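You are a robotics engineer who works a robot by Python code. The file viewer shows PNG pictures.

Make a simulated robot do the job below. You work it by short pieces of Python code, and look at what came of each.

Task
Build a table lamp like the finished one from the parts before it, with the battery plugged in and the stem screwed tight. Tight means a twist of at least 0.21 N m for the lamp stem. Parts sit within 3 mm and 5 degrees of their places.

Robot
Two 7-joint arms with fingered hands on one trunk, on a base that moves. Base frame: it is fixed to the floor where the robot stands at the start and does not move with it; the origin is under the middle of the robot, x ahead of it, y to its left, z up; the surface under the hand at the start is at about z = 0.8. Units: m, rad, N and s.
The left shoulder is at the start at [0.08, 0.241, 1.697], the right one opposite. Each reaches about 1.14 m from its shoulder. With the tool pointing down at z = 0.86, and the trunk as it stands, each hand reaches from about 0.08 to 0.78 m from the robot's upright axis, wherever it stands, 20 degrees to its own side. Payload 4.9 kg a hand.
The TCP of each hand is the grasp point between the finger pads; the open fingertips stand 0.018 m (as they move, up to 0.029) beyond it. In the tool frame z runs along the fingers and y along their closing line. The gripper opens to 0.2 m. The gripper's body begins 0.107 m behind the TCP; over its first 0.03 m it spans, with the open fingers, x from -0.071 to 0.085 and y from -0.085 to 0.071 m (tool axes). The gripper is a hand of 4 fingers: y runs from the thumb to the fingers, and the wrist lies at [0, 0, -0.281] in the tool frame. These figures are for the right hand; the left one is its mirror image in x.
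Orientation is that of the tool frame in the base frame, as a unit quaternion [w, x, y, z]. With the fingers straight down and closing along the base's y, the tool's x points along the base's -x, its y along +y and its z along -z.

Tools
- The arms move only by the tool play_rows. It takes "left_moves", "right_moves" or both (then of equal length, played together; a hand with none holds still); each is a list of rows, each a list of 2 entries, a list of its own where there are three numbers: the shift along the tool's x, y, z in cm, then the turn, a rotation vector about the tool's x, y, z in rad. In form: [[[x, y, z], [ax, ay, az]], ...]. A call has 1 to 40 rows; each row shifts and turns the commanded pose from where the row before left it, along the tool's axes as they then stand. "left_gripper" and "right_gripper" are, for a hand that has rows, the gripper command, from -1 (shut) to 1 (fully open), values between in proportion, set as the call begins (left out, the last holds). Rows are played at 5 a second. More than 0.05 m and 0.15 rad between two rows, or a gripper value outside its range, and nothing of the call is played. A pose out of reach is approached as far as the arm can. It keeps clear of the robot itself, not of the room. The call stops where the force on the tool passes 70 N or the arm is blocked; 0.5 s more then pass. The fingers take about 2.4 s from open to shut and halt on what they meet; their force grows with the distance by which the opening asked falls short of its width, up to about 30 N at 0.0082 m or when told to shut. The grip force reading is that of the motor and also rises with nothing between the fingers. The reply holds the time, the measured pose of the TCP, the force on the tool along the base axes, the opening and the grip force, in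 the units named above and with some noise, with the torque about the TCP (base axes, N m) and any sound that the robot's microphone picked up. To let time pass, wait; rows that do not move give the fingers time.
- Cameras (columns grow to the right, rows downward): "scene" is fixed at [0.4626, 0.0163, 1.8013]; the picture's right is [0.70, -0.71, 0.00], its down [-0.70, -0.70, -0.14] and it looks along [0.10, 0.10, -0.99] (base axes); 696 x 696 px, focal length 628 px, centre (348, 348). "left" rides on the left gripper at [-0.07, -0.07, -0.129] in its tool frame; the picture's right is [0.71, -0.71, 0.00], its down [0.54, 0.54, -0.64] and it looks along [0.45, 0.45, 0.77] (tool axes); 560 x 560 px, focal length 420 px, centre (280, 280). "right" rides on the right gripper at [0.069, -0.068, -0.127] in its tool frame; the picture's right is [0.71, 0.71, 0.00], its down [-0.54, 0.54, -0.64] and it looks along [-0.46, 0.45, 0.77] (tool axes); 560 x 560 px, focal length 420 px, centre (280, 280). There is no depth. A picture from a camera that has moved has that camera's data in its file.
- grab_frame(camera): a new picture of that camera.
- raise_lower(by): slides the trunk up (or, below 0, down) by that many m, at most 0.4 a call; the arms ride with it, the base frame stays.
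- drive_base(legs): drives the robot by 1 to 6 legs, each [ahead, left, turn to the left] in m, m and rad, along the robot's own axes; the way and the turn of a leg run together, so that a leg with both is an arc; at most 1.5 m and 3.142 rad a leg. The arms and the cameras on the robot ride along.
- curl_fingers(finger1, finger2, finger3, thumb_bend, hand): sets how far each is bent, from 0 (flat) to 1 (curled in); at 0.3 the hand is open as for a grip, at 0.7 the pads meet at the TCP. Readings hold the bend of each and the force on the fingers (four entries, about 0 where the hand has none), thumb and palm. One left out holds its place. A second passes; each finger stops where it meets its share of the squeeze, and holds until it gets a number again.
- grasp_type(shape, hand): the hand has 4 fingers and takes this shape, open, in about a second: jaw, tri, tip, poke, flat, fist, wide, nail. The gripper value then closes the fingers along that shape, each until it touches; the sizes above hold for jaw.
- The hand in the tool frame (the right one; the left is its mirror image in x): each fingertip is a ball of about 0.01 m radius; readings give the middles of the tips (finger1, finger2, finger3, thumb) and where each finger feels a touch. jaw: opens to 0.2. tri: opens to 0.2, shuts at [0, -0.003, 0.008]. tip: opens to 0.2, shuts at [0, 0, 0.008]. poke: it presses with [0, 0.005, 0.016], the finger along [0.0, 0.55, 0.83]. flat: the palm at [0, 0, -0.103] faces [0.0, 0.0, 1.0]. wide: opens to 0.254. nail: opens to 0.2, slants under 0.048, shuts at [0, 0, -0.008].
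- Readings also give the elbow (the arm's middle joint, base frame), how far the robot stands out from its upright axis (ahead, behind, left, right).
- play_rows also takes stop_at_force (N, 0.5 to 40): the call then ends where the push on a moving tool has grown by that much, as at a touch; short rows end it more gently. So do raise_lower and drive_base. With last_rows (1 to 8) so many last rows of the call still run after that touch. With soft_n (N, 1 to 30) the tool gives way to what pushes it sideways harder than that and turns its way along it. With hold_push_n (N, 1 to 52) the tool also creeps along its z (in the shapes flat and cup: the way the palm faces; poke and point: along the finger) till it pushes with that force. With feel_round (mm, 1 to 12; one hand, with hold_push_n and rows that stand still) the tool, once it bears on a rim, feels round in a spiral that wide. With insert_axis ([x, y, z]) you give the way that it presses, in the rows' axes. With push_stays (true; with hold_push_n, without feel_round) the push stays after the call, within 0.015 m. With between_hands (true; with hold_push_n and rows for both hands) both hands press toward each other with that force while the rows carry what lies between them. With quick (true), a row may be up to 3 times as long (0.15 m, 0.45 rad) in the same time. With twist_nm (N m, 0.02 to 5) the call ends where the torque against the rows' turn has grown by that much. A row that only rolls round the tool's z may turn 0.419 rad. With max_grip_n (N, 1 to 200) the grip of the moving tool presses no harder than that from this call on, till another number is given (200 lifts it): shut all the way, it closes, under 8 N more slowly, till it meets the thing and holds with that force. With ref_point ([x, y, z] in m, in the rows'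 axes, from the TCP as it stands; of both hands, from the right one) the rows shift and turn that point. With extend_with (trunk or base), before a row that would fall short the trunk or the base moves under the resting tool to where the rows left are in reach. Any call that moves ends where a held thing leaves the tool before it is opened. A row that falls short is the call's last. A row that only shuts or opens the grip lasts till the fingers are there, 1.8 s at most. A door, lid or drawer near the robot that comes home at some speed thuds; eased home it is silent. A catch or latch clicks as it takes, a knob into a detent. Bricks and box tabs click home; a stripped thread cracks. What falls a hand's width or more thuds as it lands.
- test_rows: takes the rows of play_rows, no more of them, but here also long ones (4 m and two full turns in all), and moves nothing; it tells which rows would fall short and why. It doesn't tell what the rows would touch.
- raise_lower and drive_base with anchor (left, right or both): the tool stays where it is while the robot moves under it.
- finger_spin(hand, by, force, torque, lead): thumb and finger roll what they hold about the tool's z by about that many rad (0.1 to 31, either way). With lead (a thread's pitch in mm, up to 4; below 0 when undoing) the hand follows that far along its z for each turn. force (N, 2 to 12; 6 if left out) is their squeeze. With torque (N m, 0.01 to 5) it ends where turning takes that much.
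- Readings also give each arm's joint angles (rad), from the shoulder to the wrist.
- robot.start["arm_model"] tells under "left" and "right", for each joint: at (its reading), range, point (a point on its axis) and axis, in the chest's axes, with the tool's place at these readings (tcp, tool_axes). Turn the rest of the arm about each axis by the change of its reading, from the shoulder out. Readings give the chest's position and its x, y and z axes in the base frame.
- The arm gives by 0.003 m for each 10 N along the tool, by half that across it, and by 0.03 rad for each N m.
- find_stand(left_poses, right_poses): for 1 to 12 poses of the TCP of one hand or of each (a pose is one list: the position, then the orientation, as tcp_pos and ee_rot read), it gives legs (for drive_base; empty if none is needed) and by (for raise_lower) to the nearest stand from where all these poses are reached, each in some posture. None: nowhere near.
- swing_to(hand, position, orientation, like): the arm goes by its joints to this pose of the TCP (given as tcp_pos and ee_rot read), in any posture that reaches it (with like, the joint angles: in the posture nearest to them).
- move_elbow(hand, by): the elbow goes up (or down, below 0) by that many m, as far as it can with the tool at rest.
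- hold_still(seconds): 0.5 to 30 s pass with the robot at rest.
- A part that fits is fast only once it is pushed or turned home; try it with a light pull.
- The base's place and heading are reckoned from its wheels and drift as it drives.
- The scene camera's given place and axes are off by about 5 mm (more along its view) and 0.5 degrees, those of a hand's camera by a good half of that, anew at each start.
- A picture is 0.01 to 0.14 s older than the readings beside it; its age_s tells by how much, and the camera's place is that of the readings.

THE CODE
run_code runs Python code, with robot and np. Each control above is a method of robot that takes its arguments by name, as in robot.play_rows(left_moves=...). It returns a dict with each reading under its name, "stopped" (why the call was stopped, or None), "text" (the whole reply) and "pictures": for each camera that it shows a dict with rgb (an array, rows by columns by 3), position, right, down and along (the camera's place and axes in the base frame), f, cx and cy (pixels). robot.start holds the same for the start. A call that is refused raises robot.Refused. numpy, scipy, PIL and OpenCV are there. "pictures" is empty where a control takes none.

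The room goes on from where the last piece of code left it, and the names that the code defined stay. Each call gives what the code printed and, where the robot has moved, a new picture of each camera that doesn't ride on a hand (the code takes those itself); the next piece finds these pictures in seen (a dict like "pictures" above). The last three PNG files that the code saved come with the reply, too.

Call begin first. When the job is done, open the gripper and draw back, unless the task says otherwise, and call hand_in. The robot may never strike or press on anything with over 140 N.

Request:
begin()

```text
The code runs in /workdir/runs/start0.
time_s: 0.0
left_tcp_pos: [0.555, 0.3644, 1.1105]
left_ee_rot: [-0.001, 0.001, 1.0, -0.001]
left_contact_force: [0.0, -0.1, -0.6]
left_ft_torque: [-0.02, 0.01, -0.02]
left_opening: 0.2
left_gripper_force: 0.0
left_shape: jaw
left_bend: [0.3, 0.3, 0.3, 0.3]
left_finger forces: [0.0, 0.0, 0.0, 0.1, 0.0, 0.1]
left_fingertips: [[-0.1104, -0.0003, 0.0078], [0.0005, 0.1099, 0.0086], [0.1105, 0.0, 0.0085], [0.0004, -0.1103, 0.0078]]
left_joint angles: [0.143, 0.119, 0.124, 1.888, -0.016, -2.004, 1.299]
left_elbow: [0.1737, 0.2607, 1.2563]
right_tcp_pos: [0.6856, -0.1345, 1.1437]
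right_ee_rot: [-0.001, 0.001, 1.0, 0.0]
right_contact_force: [0.0, 0.3, -0.1]
right_ft_torque: [-0.01, 0.02, -0.03]
right_opening: 0.1999
right_gripper_force: 0.0
right_shape: jaw
right_bend: [0.3, 0.3, 0.3, 0.3]
right_finger forces: [0.0, 0.1, 0.0, 0.0, 0.1, 0.0]
right_fingertips: [[0.1089, -0.0007, 0.0081], [0.0002, 0.1085, 0.0083], [-0.1088, -0.0005, 0.0077], [-0.0002, -0.11, 0.0081]]
right_joint angles: [0.642, 0.815, -1.372, 1.573, 0.803, -1.714, -0.78]
right_elbow: [0.3684, -0.4049, 1.3972]
trunk travel left (down, up): [-0.714, 0.126]
robot x, y, heading: [-0.0019, -0.0005, -0.003]
stands out: [0.806, 0.3, 0.485, 0.499]
chest position: [0.0072, -0.0006, 1.6959]
chest axes: [[1.0, 0.0, -0.004], [0.0, 1.0, 0.0], [0.004, 0.0, 1.0]]
at 0 s; pictures: scene
```

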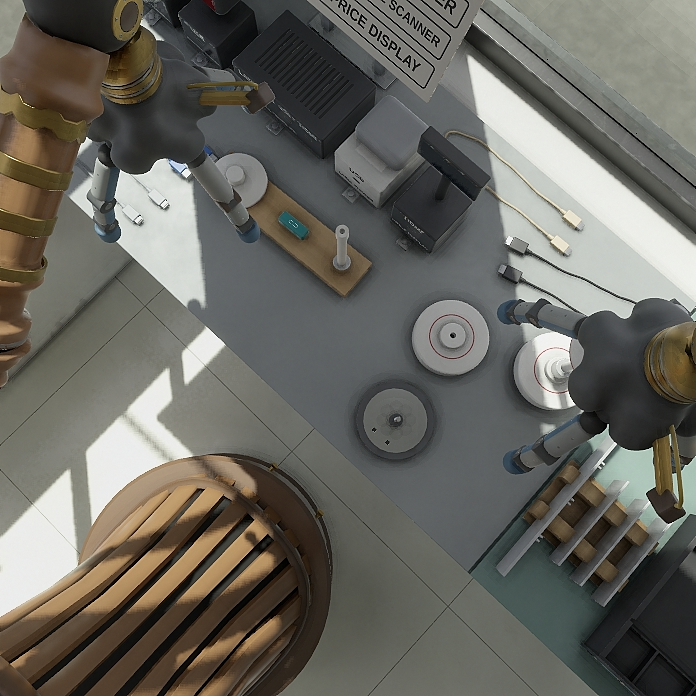

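```python
from PIL import Image
import numpy as np, json
print(robot.start.keys())
print(robot.start['arm_model'])
def save(p,name,scale=1,crop=None):
    im=Image.fromarray(np.asarray(p['rgb']).astype(np.uint8))
    if crop: im=im.crop(crop)
    if scale!=1: im=im.resize((int(im.width*scale),int(im.height*scale)),Image.LANCZOS)
    im.save(name)
P={}
for c in ['scene','left','right']:
    r=robot.grab_frame(camera=c)
    p=r['pictures'][c]; P[c]=p
    print(c,{k:v for k,v in p.items() if k!='rgb'})
save(P['scene'],'scene.png',3,(190,120,620,500))
save(P['left'],'left.png',1.6)
save(P['right'],'right.png',1.6)
```

```text
dict_keys(['stopped', 'text', 'time_s', 'left_tcp_pos', 'left_ee_rot', 'left_contact_force', 'left_ft_torque', 'left_opening', 'left_gripper_force', 'left_shape', 'left_bend', 'left_finger forces', 'left_fingertips', 'left_joint angles', 'left_elbow', 'right_tcp_pos', 'right_ee_rot', 'right_contact_force', 'right_ft_torque', 'right_opening', 'right_gripper_force', 'right_shape', 'right_bend', 'right_finger forces', 'right_fingertips', 'right_joint angles', 'right_elbow', 'trunk travel left (down, up)', 'robot x, y, heading', 'stands out', 'chest position', 'chest axes', 'pictures', 'arm_model'])
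{'left': {'at': [0.14329, 0.11921, 0.12339, 1.88897, -0.01518, -2.00434, 1.29852], 'range': [[-1.8675, 1.8675], [-1.15192, 2.16421], [-2.56563, 2.56563], [0.03491, 2.56563], [-2.86234, 2.86234], [-2.00713, 2.00713], [-3.00197, 3.00197]], 'point': [[0.0727, 0.2409, 0.1108], [0.0731, 0.2409, 0.0005], [0.0895, 0.2432, -0.1327], [0.1672, 0.2594, -0.4383], [0.2994, 0.2957, -0.4195], [0.544, 0.3642, -0.2998], [0.5444, 0.3642, -0.3698]], 'axis': [[-0.004, 0.0, 1.0], [0.1428, -0.9898, 0.0005], [-0.1217, -0.017, 0.9924], [0.2627, -0.9648, 0.0157], [-0.8711, -0.2441, -0.4262], [0.269, -0.9631, 0.0019], [-0.007, 0.0, 1.0]], 'slides': [False, False, False, False, False, False, False], 'tcp': [0.5459, 0.3642, -0.5805], 'tool_axes': [[-1.0, 0.0, -0.007], [0.0, 1.0, 0.0], [0.007, 0.0, -1.0]]}, 'right': {'at': [0.64298, 0.81489, -1.37148, 1.57254, 0.80285, -1.71461, -0.77964], 'range': [[-1.8675, 1.8675], [-1.15192, 2.16421], [-2.56563, 2.56563], [0.03491, 2.56563], [-2.86234, 2.86234], [-2.00713, 2.00713], [-3.00197, 3.00197]], 'point': [[0.0727, -0.241, 0.1107], [0.0731, -0.241, 0.0004], [0.1516, -0.2995, -0.0913], [0.3636, -0.407, -0.2992], [0.4797, -0.332, -0.3079], [0.6747, -0.1344, -0.2664], [0.6752, -0.1344, -0.3364]], 'axis': [[0.004, 0.0, -1.0], [-0.5995, -0.8003, -0.0025], [0.5851, -0.4362, -0.6836], [0.4166, -0.5616, 0.7149], [0.6947, 0.7039, 0.1481], [0.7112, -0.703, 0.005], [0.007, -0.0001, -1.0]], 'slides': [False, False, False, False, False, False, False], 'tcp': [0.6766, -0.1345, -0.5471], 'tool_axes': [[-1.0, 0.0001, -0.007], [0.0001, 1.0, -0.0001], [0.007, -0.0001, -1.0]]}}
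scene {'position': array([0.4626, 0.0163, 1.8013]), 'right': array([ 0.7048, -0.7094,  0.    ]), 'down': array([-0.7022, -0.6976, -0.1425]), 'along': array([ 0.1011,  0.1005, -0.9898]), 'f': 627.7, 'cx': 348.0, 'cy': 348.0, 'age_s': 0.059}
left {'position': array([0.6247, 0.2955, 1.2406]), 'right': array([-0.7066, -0.7076,  0.0011]), 'down': array([-0.5415,  0.5417,  0.6429]), 'along': array([-0.4555,  0.4537, -0.766 ]), 'f': 420.4, 'cx': 280.0, 'cy': 280.0, 'age_s': 0.036}
right {'position': array([ 0.6171, -0.2034,  1.2696]), 'right': array([-7.078e-01,  7.065e-01,  1.000e-04]), 'down': array([0.5419, 0.5428, 0.6416]), 'along': array([ 0.4532,  0.4541, -0.7671]), 'f': 420.4, 'cx': 280.0, 'cy': 280.0, 'age_s': 0.025}
at 0 s; pictures: scene.png, left.png, right.png
```

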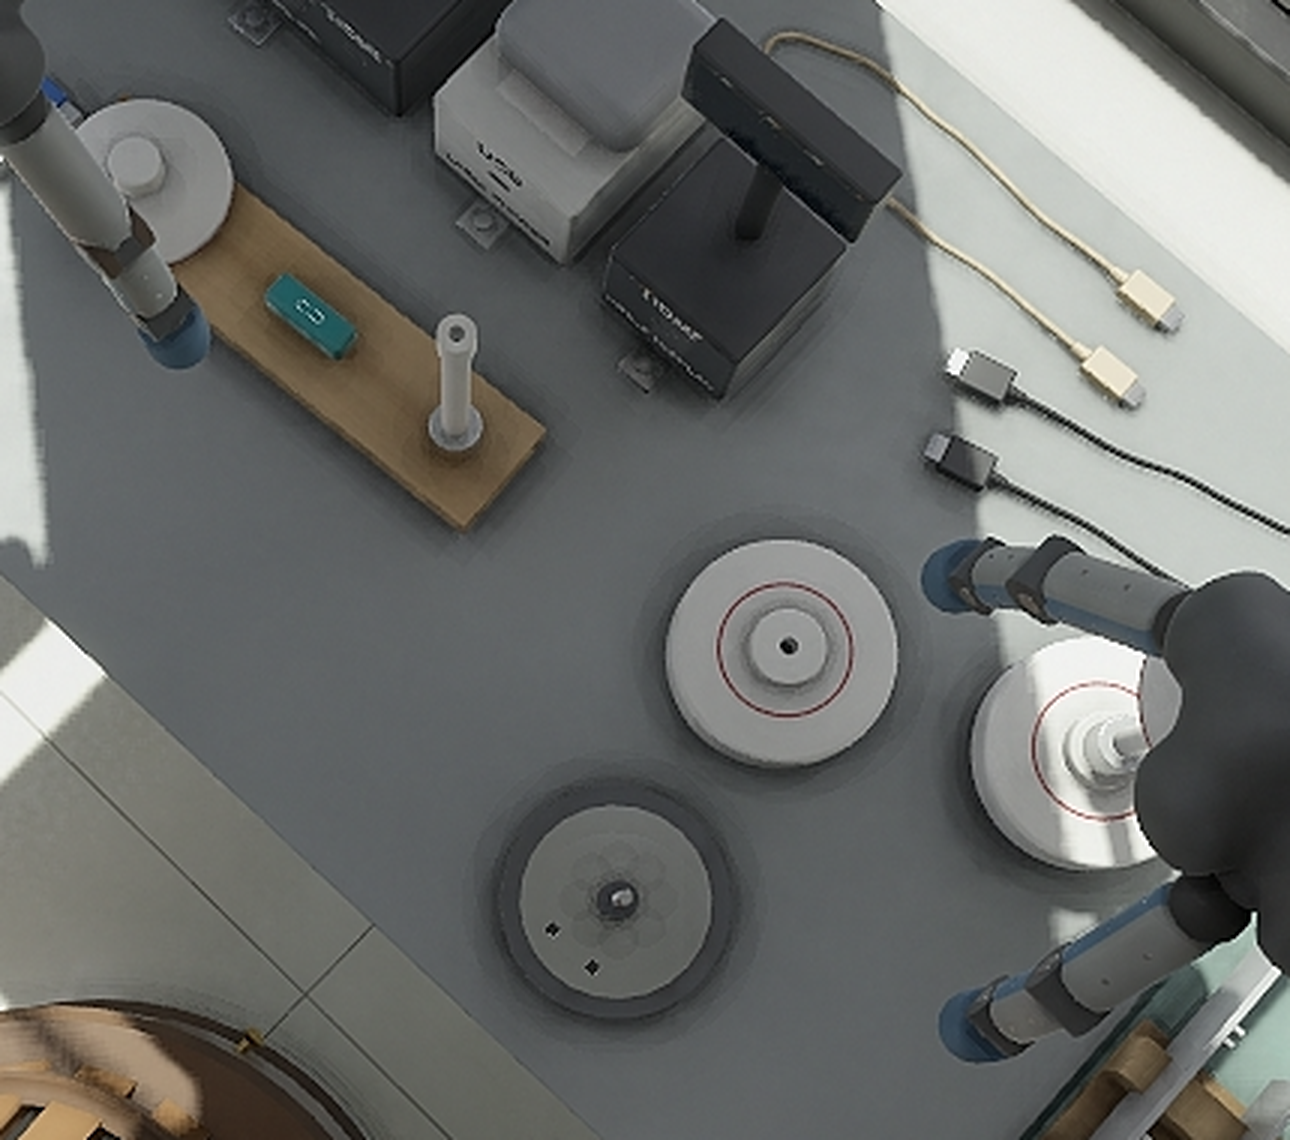

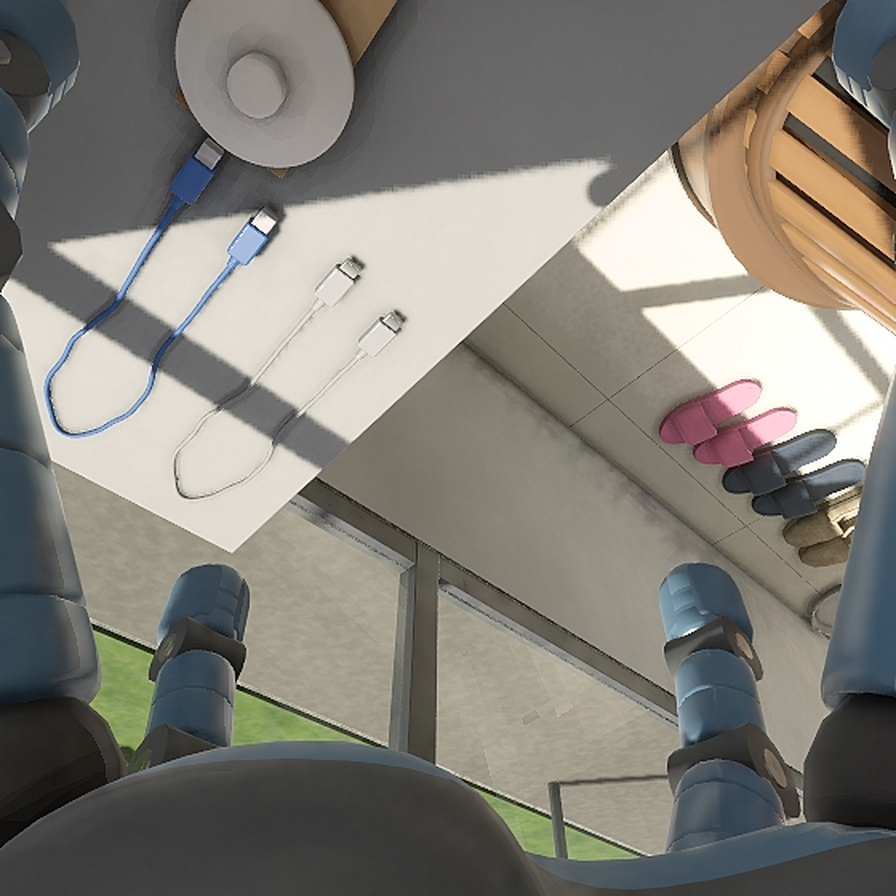

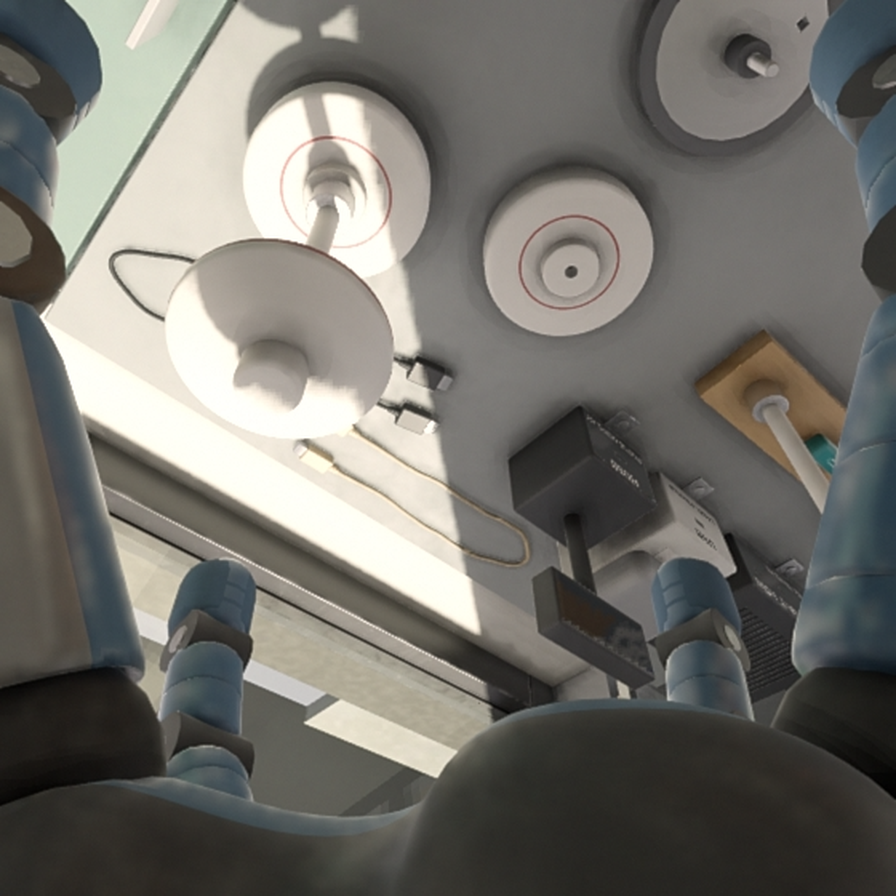

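```python
from scipy.spatial.transform import Rotation as Rot
np.set_printoptions(precision=4,suppress=True,linewidth=160)
def ray(p,u,v):
    d=np.array(p['along'])+ (u-p['cx'])/p['f']*np.array(p['right'])+(v-p['cy'])/p['f']*np.array(p['down'])
    return np.array(p['position']),d/np.linalg.norm(d)
def onz(p,u,v,z):
    o,d=ray(p,u,v); return o+d*(z-o[2])/d[2]
def proj(p,X):
    d=np.asarray(X)-np.array(p['position'])
    z=d@np.array(p['along'])
    return np.stack([p['cx']+p['f']*(d@np.array(p['right']))/z,p['cy']+p['f']*(d@np.array(p['down']))/z],-1)
def tri(obs):
    A=np.zeros((3,3));b=np.zeros(3)
    for p,u,v in obs:
        o,d=ray(p,u,v);M=np.eye(3)-np.outer(d,d);A+=M;b+=M@o
    X=np.linalg.solve(A,b)
    return X,[np.round(proj(p,X)-np.array([u,v]),1).tolist() for p,u,v in obs]
S=P['scene'];R_=P['right'];L_=P['left']
def s(u,v): return (S,190+u/3,120+v/3)
def r_(u,v): return (R_,u/1.6,v/1.6)
def l_(u,v): return (L_,u/1.6,v/1.6)
print('cover hole',tri([s(789,646),r_(571,271)]))
print('stud top',tri([s(624,896),r_(772,69)]))
print('socket',tri([s(552,929),r_(803,23)]))
print('shade top',tri([s(133,160),l_(254,87)]))
print('board corner',tri([s(546,430),r_(696,383)]))
print('stem foot',tri([s(456,427),r_(771,408)]))
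for n,(u,v) in dict(batt=(310,312),stemfoot=(456,430),base=(615,900),cover=(780,655),lamp=(1090,755)).items():
    print(n,onz(*s(u,v),0.81))
```

```text
cover hole (array([0.7017, 0.0126, 0.8088]), [[1.8, -2.2], [2.6, -3.1]])
stud top (array([ 0.5402, -0.0157,  0.8331]), [[0.4, -1.7], [1.6, -3.1]])
socket (array([ 0.5046, -0.0021,  0.7784]), [[0.4, -1.8], [1.6, -3.3]])
shade top (array([0.633 , 0.4252, 0.8678]), [[5.1, 0.9], [0.2, 11.0]])
board corner (array([0.7001, 0.1941, 0.7714]), [[0.4, -0.5], [0.5, -0.6]])
stem foot (array([0.659 , 0.2221, 0.8182]), [[1.3, -1.9], [2.1, -2.1]])
batt [0.6465 0.3256 0.81  ]
stemfoot [0.6557 0.222  0.81  ]
base [ 0.5348 -0.0159  0.81  ]
cover [0.6899 0.0123 0.81  ]
lamp [ 0.7666 -0.1409  0.81  ]
at 0 s; pictures: none, as the robot has not moved
```

```python
def q2R(q): return Rot.from_quat([q[1],q[2],q[3],q[0]]).as_matrix()
def R2q(R):
    x,y,z,w=Rot.from_matrix(R).as_quat(); return [float(w),float(x),float(y),float(z)]
RD=np.array([[-1,0,0],[0,1,0],[0,0,-1.]])
def Rz(a): return Rot.from_euler('z',a).as_matrix()
def Rv(v): return Rot.from_rotvec(v).as_matrix()
last=dict(robot.start)
def upd(r):
    global last
    if 'left_tcp_pos' in r: last=r
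    return r
def pose(h): return np.array(last[h+'_tcp_pos']),q2R(last[h+'_ee_rot'])
def mkrows(p0,R0,p1,R1,step=0.03,rstep=0.12,nmin=1):
    dv=Rot.from_matrix(R0.T@R1).as_rotvec()
    n=int(max(nmin,np.ceil(np.linalg.norm(p1-p0)/step),np.ceil(np.linalg.norm(dv)/rstep)))
    rows=[];R=R0.copy()
    for i in range(n):
        d=R.T@(p1-p0)/n*100
        rows.append([[float(x) for x in d],[float(x) for x in dv/n]])
        R=R@Rv(dv/n)
    return rows
def brief(h,r=None):
    r=r or last
    print(h,'t=%.1f'%r['time_s'],'pos',np.array(r[h+'_tcp_pos']),'q',np.array(r[h+'_ee_rot']),'F',r[h+'_contact_force'],'T',r[h+'_ft_torque'],'open',r[h+'_opening'],'gf',r[h+'_gripper_force'],'ff',r[h+'_finger forces'],'stopped:',r.get('stopped'))
def play(h,rows,grip=None,**kw):
    a={h+'_moves':rows}
    if grip is not None: a[h+'_gripper']=float(grip)
    a.update(kw)
    return upd(robot.play_rows(**a))
def goto(h,p,R=None,step=0.03,rstep=0.12,grip=None,verbose=True,nmin=1,**kw):
    p0,R0=pose(h)
    if R is None: R=R0
    rows=mkrows(p0,R0,np.array(p,float),R,step,rstep,nmin)
    for i in range(0,len(rows),40):
        r=play(h,rows[i:i+40],grip,**kw)
        if r['stopped']: break
    if verbose: brief(h)
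    return r
def test(h,p,R):
    p0,R0=pose(h)
    rows=mkrows(p0,R0,np.array(p,float),R,0.05,0.15)
    return robot.test_rows(**{h+'_moves':rows[:40]})['text']
shots={}
def snap(c,name,scale=1.6,crop=None,show=True):
    r=robot.grab_frame(camera=c); p=r['pictures'][c]; shots[name]=p
    if show: save(p,name+'.png',scale,crop)
    return p
o,d=ray(*r_(272,378)); 
t=np.linalg.lstsq(d[:2,None],np.array([0.775,-0.145])-o[:2],rcond=None)[0][0]; print('lamp top',o+t*d)
print(test('right',[0.55,-0.06,1.14],RD))
r=goto('right',[0.55,-0.06,1.14],RD)
print(r['text'])
snap('right','r1')
```

```text
lamp top [ 0.7752 -0.1456  1.043 ]
every row is in reach
right fingertips at the last pose, as now bent (base frame): [[0.44, -0.06, 1.132], [0.549, 0.049, 1.133], [0.658, -0.06, 1.133], [0.549, -0.17, 1.133]]
right t=2.3 pos [ 0.5493 -0.0589  1.1416] q [-0.001  0.001  1.     0.   ] F [0.3, -0.8, 0.3] T [0.04, -0.02, 0.02] open 0.1999 gf 0.0 ff [0.1, 0.0, 0.0, 0.1, 0.0, 0.0] stopped: None
time_s: 2.3
left_tcp_pos: [0.5545, 0.3647, 1.1107]
left_ee_rot: [-0.001, 0.001, 1.0, -0.001]
left_contact_force: [1.1, 0.7, -0.1]
left_ft_torque: [-0.01, 0.04, 0.0]
left_opening: 0.2
left_gripper_force: 0.1
left_shape: jaw
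left_bend: [0.3, 0.3, 0.3, 0.3]
left_finger forces: [0.0, 0.0, 0.0, 0.0, 0.0, 0.1]
left_fingertips: [[-0.1104, -0.0003, 0.0078], [0.0005, 0.1099, 0.0086], [0.1105, 0.0, 0.0085], [0.0004, -0.1103, 0.0078]]
left_joint angles: [0.143, 0.12, 0.124, 1.887, -0.016, -2.005, 1.299]
left_elbow: [0.1752, 0.2596, 1.2582]
right_tcp_pos: [0.5493, -0.0589, 1.1416]
right_ee_rot: [-0.001, 0.001, 1.0, 0.0]
right_contact_force: [0.3, -0.8, 0.3]
right_ft_torque: [0.04, -0.02, 0.02]
right_opening: 0.1999
right_gripper_force: 0.0
right_shape: jaw
right_bend: [0.3, 0.3, 0.3, 0.3]
right_finger forces: [0.1, 0.0, 0.0, 0.1, 0.0, 0.0]
right_fingertips: [[0.1089, -0.0007, 0.0081], [0.0002, 0.1085, 0.0083], [-0.1088, -0.0005, 0.0077], [-0.0002, -0.11, 0.0081]]
right_joint angles: [0.731, 0.677, -1.562, 1.901, 0.703, -1.831, -0.527]
right_elbow: [0.3131, -0.3957, 1.3443]
right joints allow a turn about the tool's z of: [3.84, -2.967]
trunk travel left (down, up): [-0.714, 0.126]
robot x, y, heading: [-0.0019, -0.0005, -0.003]
stands out: [0.675, 0.3, 0.485, 0.482]
chest position: [0.0058, 0.0014, 1.6971]
chest axes: [[1.0, 0.0, -0.0035], [0.0, 1.0, -0.0003], [0.0035, 0.0003, 1.0]]
at 2 s; pictures: scene, r1.png
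```

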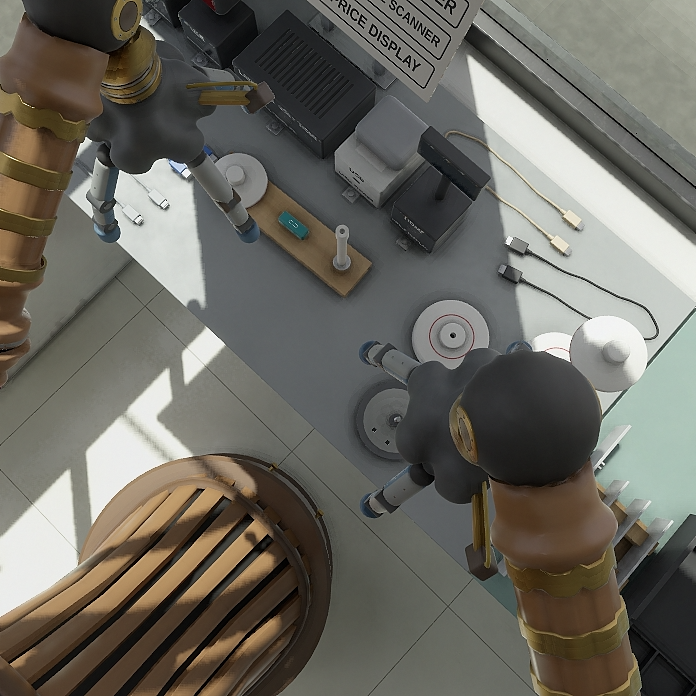

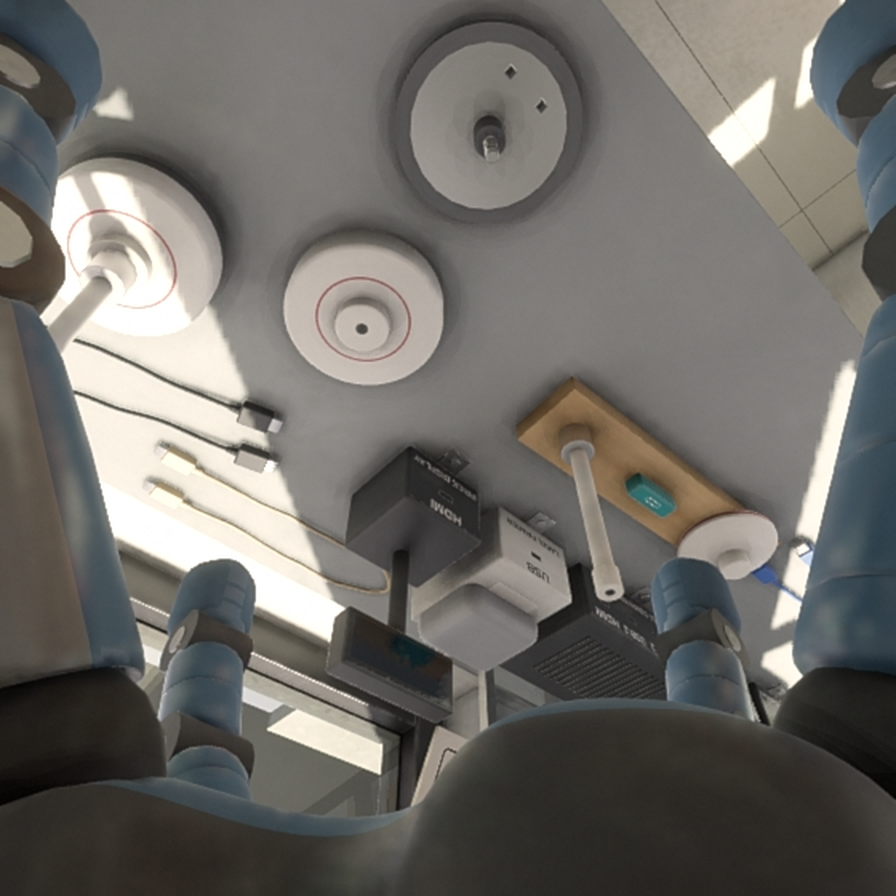

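```python
goto('right',[0.50,-0.05,1.0],RD)
snap('right','r2')
goto('right',[0.50,-0.05,0.90],RD)
snap('right','r3',2)
```

```text
right t=4.0 pos [ 0.4991 -0.0502  0.9976] q [-0.001  0.001  1.     0.   ] F [0.2, 0.7, 0.0] T [0.0, 0.03, -0.02] open 0.1999 gf 0.0 ff [0.0, 0.1, 0.1, 0.0, 0.0, 0.0] stopped: None
right t=5.2 pos [ 0.5005 -0.05    0.8999] q [ 0.003 -0.005  1.    -0.001] F [-0.3, 0.3, -0.2] T [-0.05, -0.06, 0.01] open 0.1999 gf 0.0 ff [0.0, 0.1, 0.0, 0.0, 0.0, 0.0] stopped: None
at 5 s; pictures: scene, r2.png, r3.png
```

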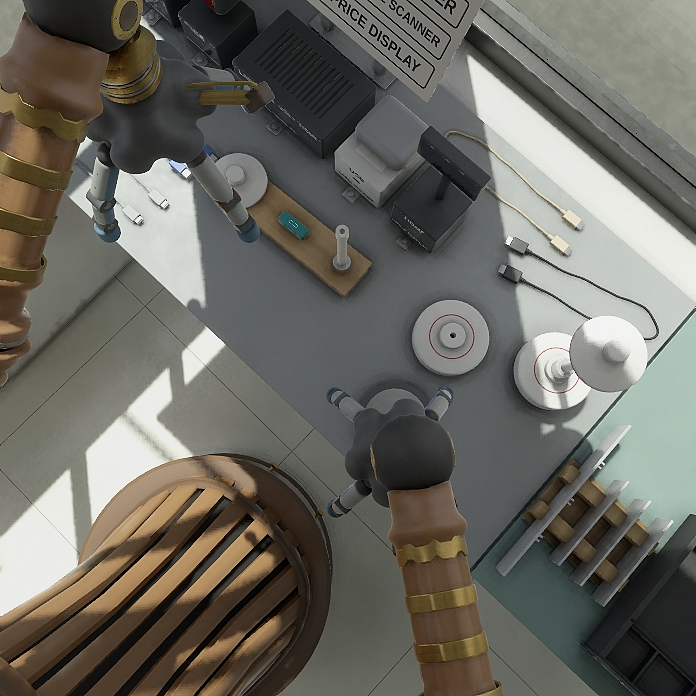

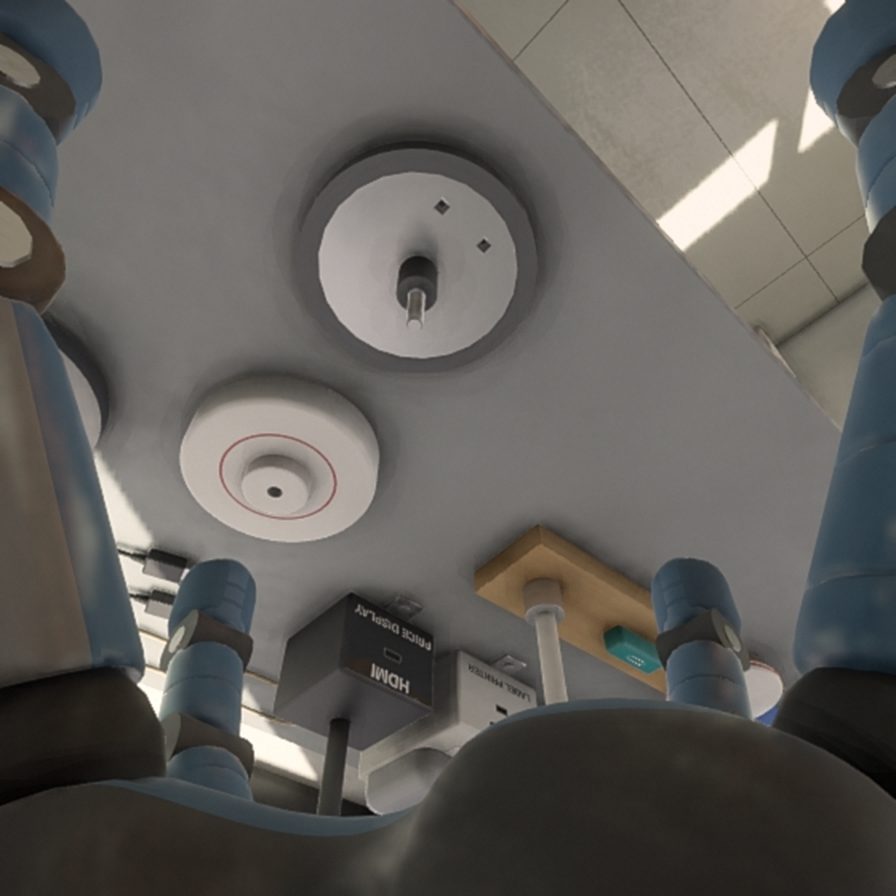

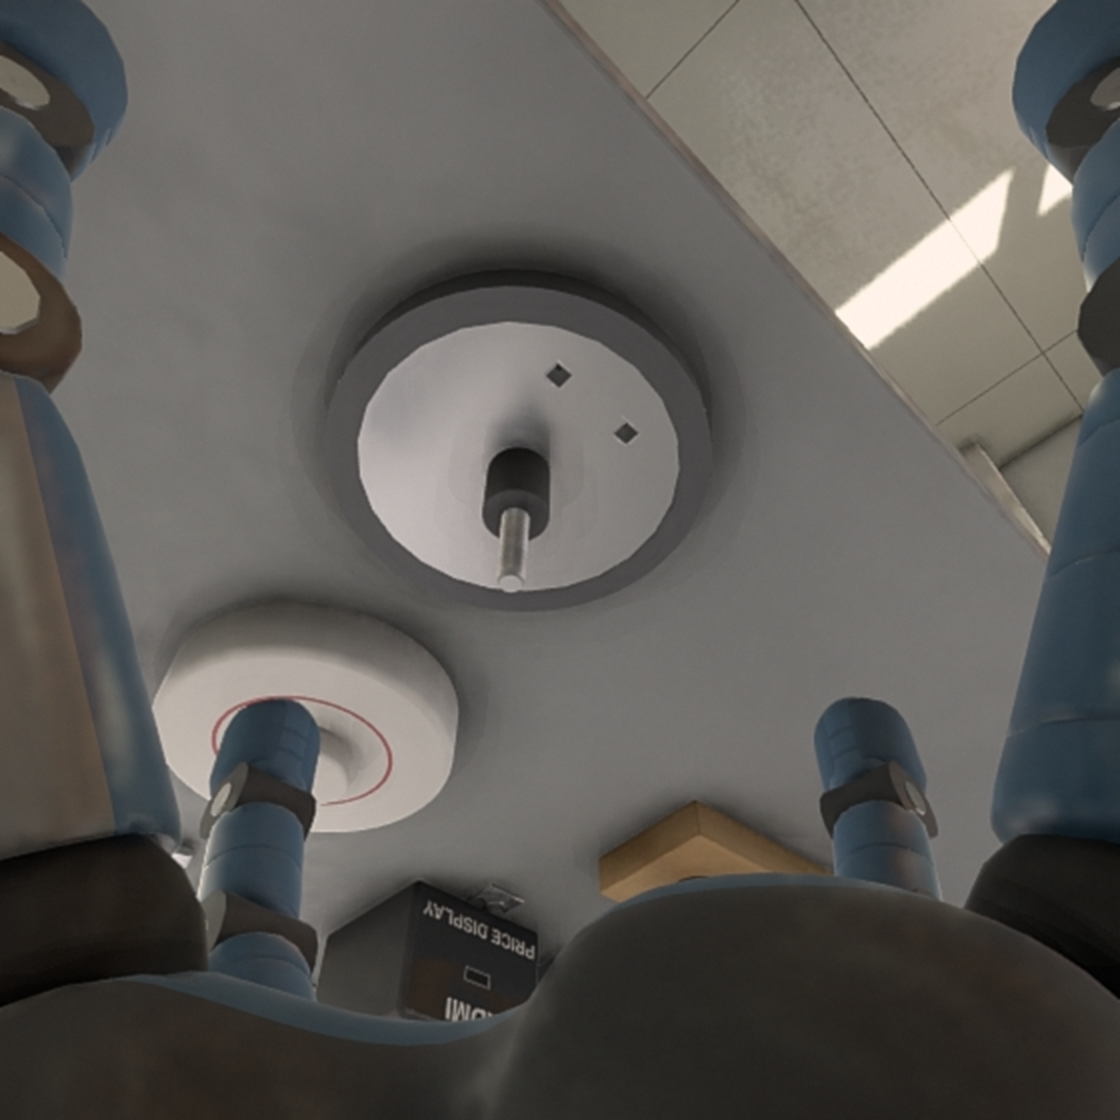

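```python
shots['r0']=R_; shots['l0']=L_; shots['s0']=S
def o(n,u,v,sc=1.6): return (shots[n],u/sc,v/sc)
print('sockA',tri([o('r1',510.5,71.5),o('r2',442,206),o('r3',558.5,374.5,2)]))
print('sockB',tri([o('r0',803,23),o('r1',541.5,105.5),o('r2',484,245),o('r3',625.5,433,2)]))
print('stud',tri([o('r0',772,70),o('r1',491,155),o('r2',414,324),o('r3',511,583,2)]))
print('cover',tri([o('r0',571,271),o('r1',361.5,328.5),o('r2',274.5,492)]))
print('board corner top',tri([o('r0',696,385),o('r1',516,434),o('r2',474,594),o('r3',600,895,2)]))
print('board corner2 bottom',tri([o('r0',765,329),o('r1',573,377),o('r2',539,524),o('r3',695,800,2)]))
print('stem top',tri([o('r1',610,592),s(457,333)]))
print('batt',tri([o('r1',652,499),o('r2',636,660),s(310,311)]))
print('shade',tri([o('r1',737,569),l_(254,87)]))
print('display corner',tri([o('r1',454,703),s(720,17)]), tri([o('r1',326,669),s(900,177)]))
```

```text
sockA (array([ 0.5145, -0.0382,  0.8068]), [[0.9, 0.2], [-1.0, 0.1], [-0.2, -0.5]])
sockB (array([ 0.5134, -0.0108,  0.8071]), [[0.9, 1.4], [0.5, -0.1], [-1.4, -0.5], [-0.6, -1.3]])
stud (array([ 0.547 , -0.0238,  0.8591]), [[0.9, 1.2], [1.3, 0.2], [-1.6, -0.5], [-1.7, -1.7]])
cover (array([0.703 , 0.0054, 0.8293]), [[0.4, 1.3], [0.5, -0.6], [-1.2, -0.8]])
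board corner top (array([0.6937, 0.169 , 0.8179]), [[4.5, 4.1], [0.2, -0.8], [-2.4, -2.8], [-2.9, -1.8]])
board corner2 bottom (array([0.6302, 0.1726, 0.7934]), [[0.7, 1.2], [0.2, -0.9], [-1.0, -0.0], [0.1, -0.5]])
stem top (array([0.6605, 0.2172, 0.9771]), [[4.5, -1.6], [3.5, -1.5]])
batt (array([0.6516, 0.318 , 0.8237]), [[3.5, 0.9], [2.4, -2.5], [4.8, -1.5]])
shade (array([0.639 , 0.4245, 0.8494]), [[0.5, -0.2], [-0.5, -0.8]])
display corner (array([0.847 , 0.2416, 0.978 ]), [[-2.4, 0.6], [-2.4, 0.5]]) (array([0.8459, 0.1205, 0.9982]), [[4.5, -0.7], [3.9, -0.1]])
at 5 s; pictures: none, as the robot has not moved
```

```python
meta={}
def snap(c,name,scale=1.6,crop=None,show=True):
    r=robot.grab_frame(camera=c); p=r['pictures'][c]; shots[name]=p
    meta[name]=c
    if show: save(p,name+'.png',scale,crop)
    return r
B0=np.array([0.535,-0.024])
for i,a in enumerate([90,170]):
    goto('right',[B0[0],B0[1],0.90],Rz(np.radians(a))@RD)
    r=snap('right','rb%d'%i,2)
print(r.keys()); print(r['text'])
print(last['text'])
```

```text
right t=8.4 pos [ 0.5368 -0.0254  0.902 ] q [ 0.001 -0.706  0.708  0.   ] F [-1.0, -0.1, 0.4] T [0.0, 0.0, 0.06] open 0.1999 gf 0.1 ff [0.0, 0.0, 0.0, 0.1, 0.0, 0.0] stopped: None
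right t=12.0 pos [ 0.5344 -0.0225  0.898 ] q [ 0.     0.996 -0.088 -0.003] F [0.2, -0.6, 0.6] T [-0.02, 0.01, 0.0] open 0.1999 gf 0.0 ff [0.0, 0.1, 0.1, 0.0, 0.0, 0.0] stopped: None
dict_keys(['stopped', 'text', 'taken', 'pictures'])
taken
time_s: 12.0
left_tcp_pos: [0.5536, 0.3661, 1.1111]
left_ee_rot: [-0.001, 0.001, 1.0, -0.001]
left_contact_force: [-0.2, -0.3, -0.2]
left_ft_torque: [0.0, 0.0, 0.0]
left_opening: 0.2
left_gripper_force: 0.2
left_shape: jaw
left_bend: [0.3, 0.3, 0.3, 0.3]
left_finger forces: [0.1, 0.0, 0.0, 0.0, 0.0, 0.0]
left_fingertips: [[-0.1104, -0.0003, 0.0078], [0.0005, 0.1099, 0.0086], [0.1105, 0.0, 0.0085], [0.0004, -0.1103, 0.0078]]
left_joint angles: [0.143, 0.119, 0.124, 1.888, -0.016, -2.005, 1.299]
left_elbow: [0.1731, 0.2593, 1.2581]
right_tcp_pos: [0.5344, -0.0225, 0.898]
right_ee_rot: [0.0, 0.996, -0.088, -0.003]
right_contact_force: [0.2, -0.6, 0.6]
right_ft_torque: [-0.02, 0.01, 0.0]
right_opening: 0.1999
right_gripper_force: 0.0
right_shape: jaw
right_bend: [0.3, 0.3, 0.3, 0.3]
right_finger forces: [0.0, 0.1, 0.1, 0.0, 0.0, 0.0]
right_fingertips: [[0.1089, -0.0007, 0.0081], [0.0002, 0.1085, 0.0083], [-0.1088, -0.0005, 0.0077], [-0.0002, -0.11, 0.0081]]
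right_joint angles: [0.168, 1.194, -2.421, 1.37, 1.23, -0.71, -3.005]
right_elbow: [0.4842, -0.2817, 1.5027]
right joints allow a turn about the tool's z of: [6.283, 0.0]
trunk travel left (down, up): [-0.714, 0.126]
robot x, y, heading: [-0.0019, -0.0005, -0.003]
stands out: [0.676, 0.3, 0.486, 0.368]
chest position: [0.0082, 0.0009, 1.6966]
chest axes: [[1.0, 0.0001, -0.0042], [-0.0001, 1.0, -0.0009], [0.0042, 0.0009, 1.0]]
at 12 s; pictures: scene, rb0.png, rb1.png
```

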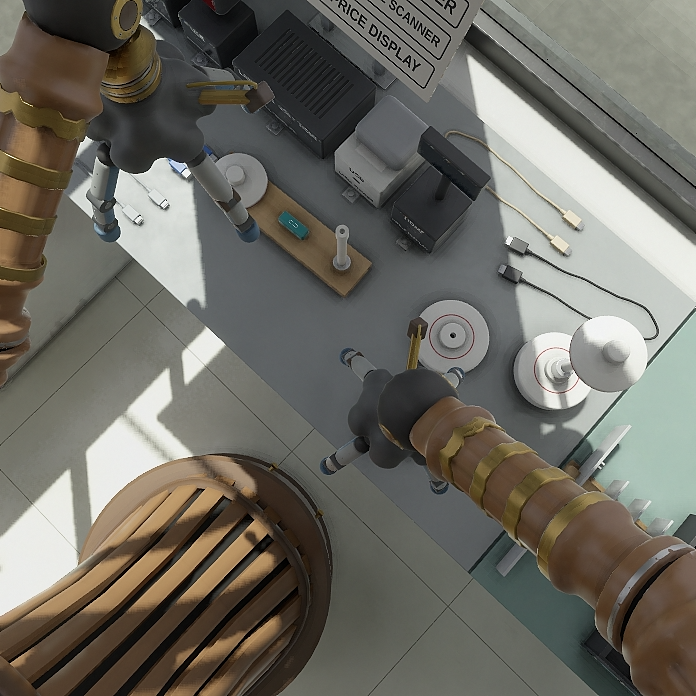

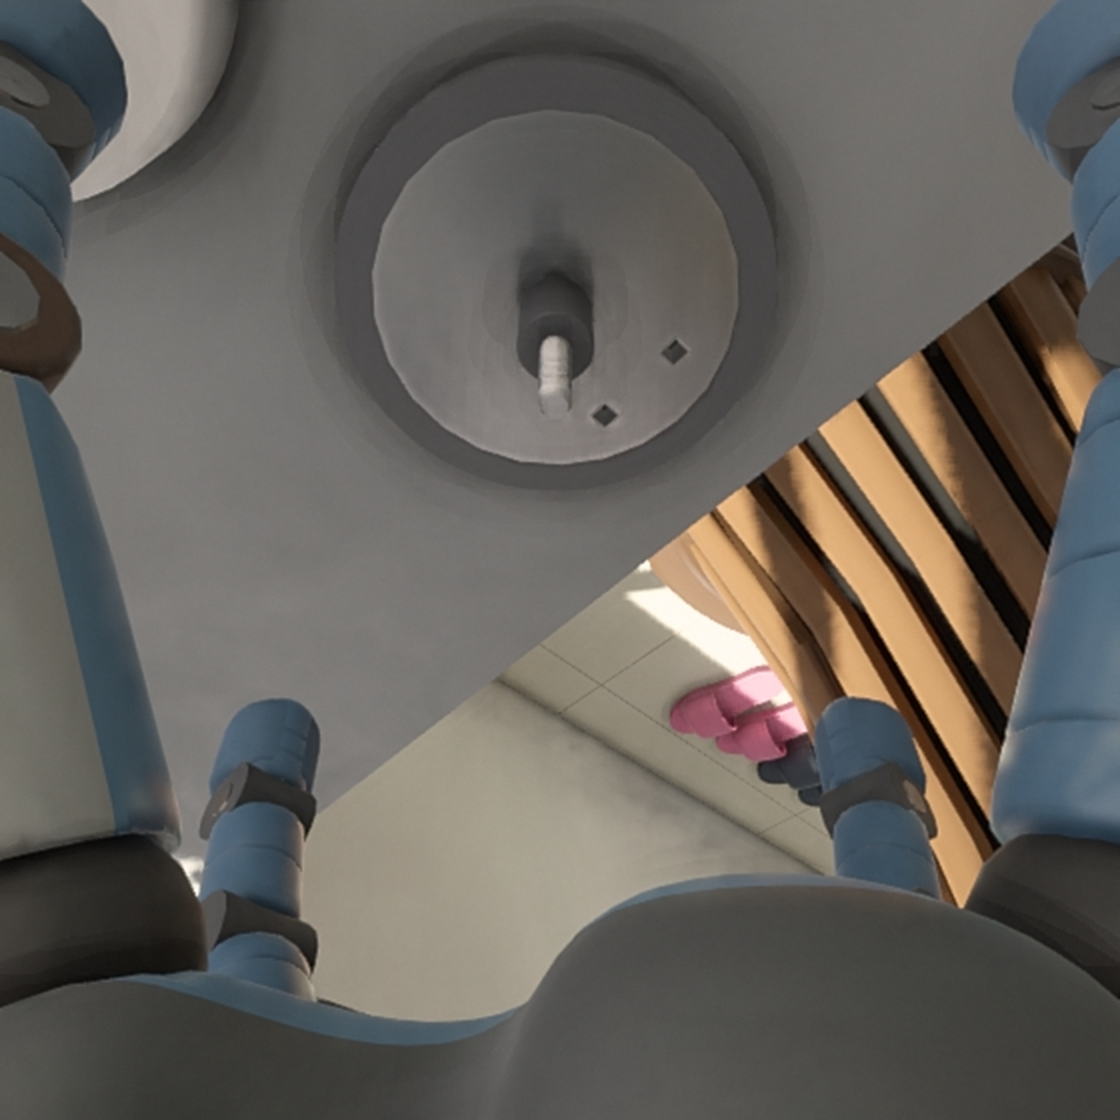

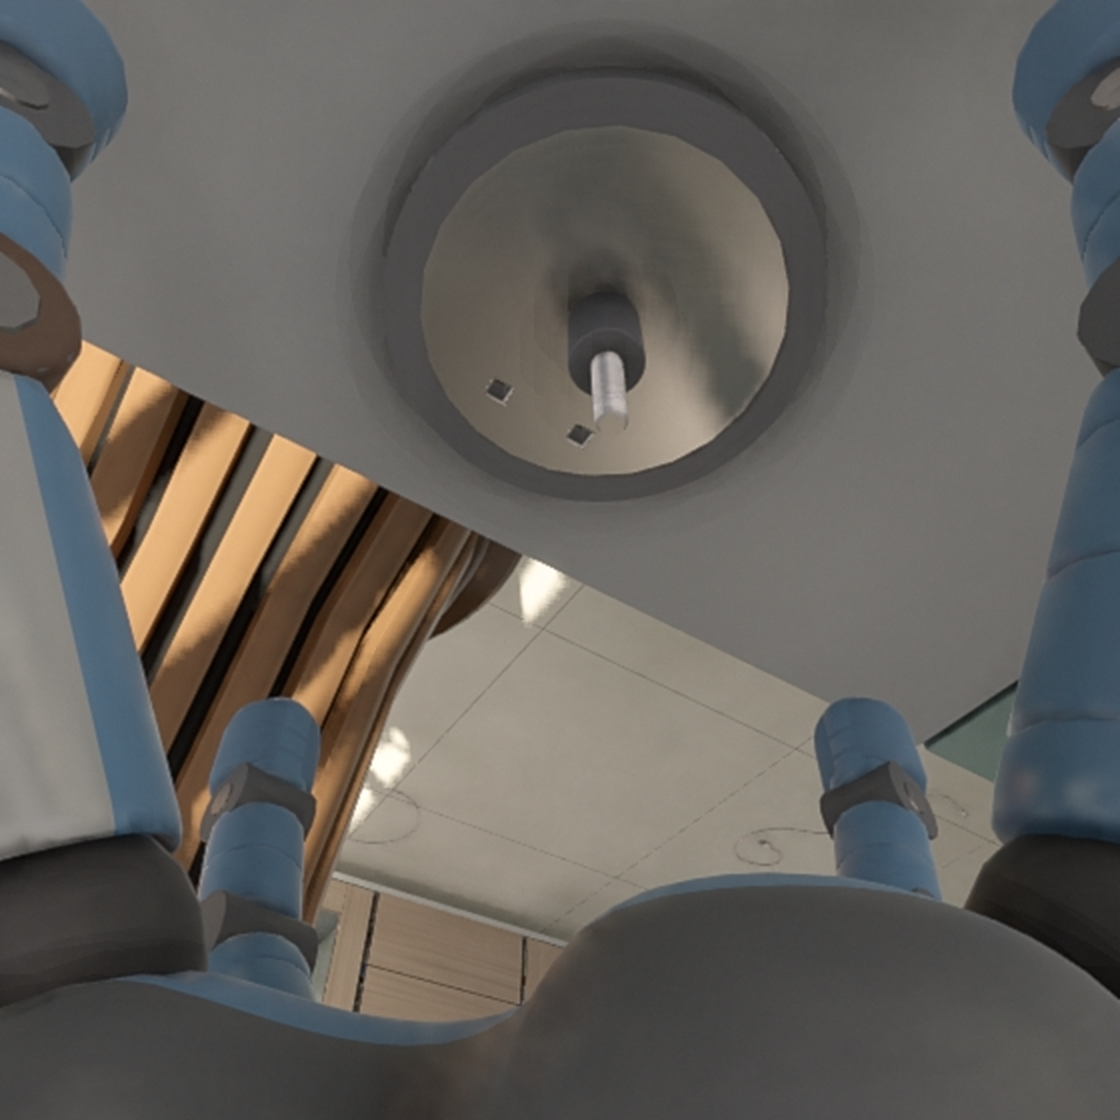

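```python
goto('right',[B0[0],B0[1],0.90],Rz(np.radians(60))@RD)
goto('right',[B0[0],B0[1],0.90],Rz(np.radians(0))@RD)
snap('right','rb2',2)
goto('right',[B0[0],B0[1],0.90],Rz(np.radians(-90))@RD)
snap('right','rb3',2)
print(last['right_joint angles'],last['right_elbow'])
```

```text
right t=16.1 pos [ 0.536  -0.0249  0.9016] q [-0.002 -0.502  0.865  0.001] F [-0.1, 0.4, -0.6] T [0.03, -0.01, 0.01] open 0.1999 gf 0.0 ff [0.0, 0.0, 0.0, 0.0, 0.1, 0.0] stopped: None
right t=18.2 pos [ 0.5341 -0.0248  0.8988] q [0.005 0.005 1.    0.002] F [-0.3, -0.8, -0.2] T [0.03, 0.02, -0.02] open 0.1999 gf 0.0 ff [0.1, 0.0, 0.1, 0.1, 0.0, 0.1] stopped: None
right t=21.4 pos [ 0.535  -0.0239  0.9007] q [ 0.001  0.706  0.709 -0.003] F [-1.1, 0.3, -0.1] T [0.0, -0.08, 0.02] open 0.1999 gf 0.0 ff [0.0, 0.0, 0.0, 0.0, 0.0, 0.1] stopped: None
[0.611, 0.419, -1.536, 1.372, 0.422, -1.407, 0.845] [0.2563, -0.3105, 1.2843]
at 21 s; pictures: scene, rb2.png, rb3.png
```

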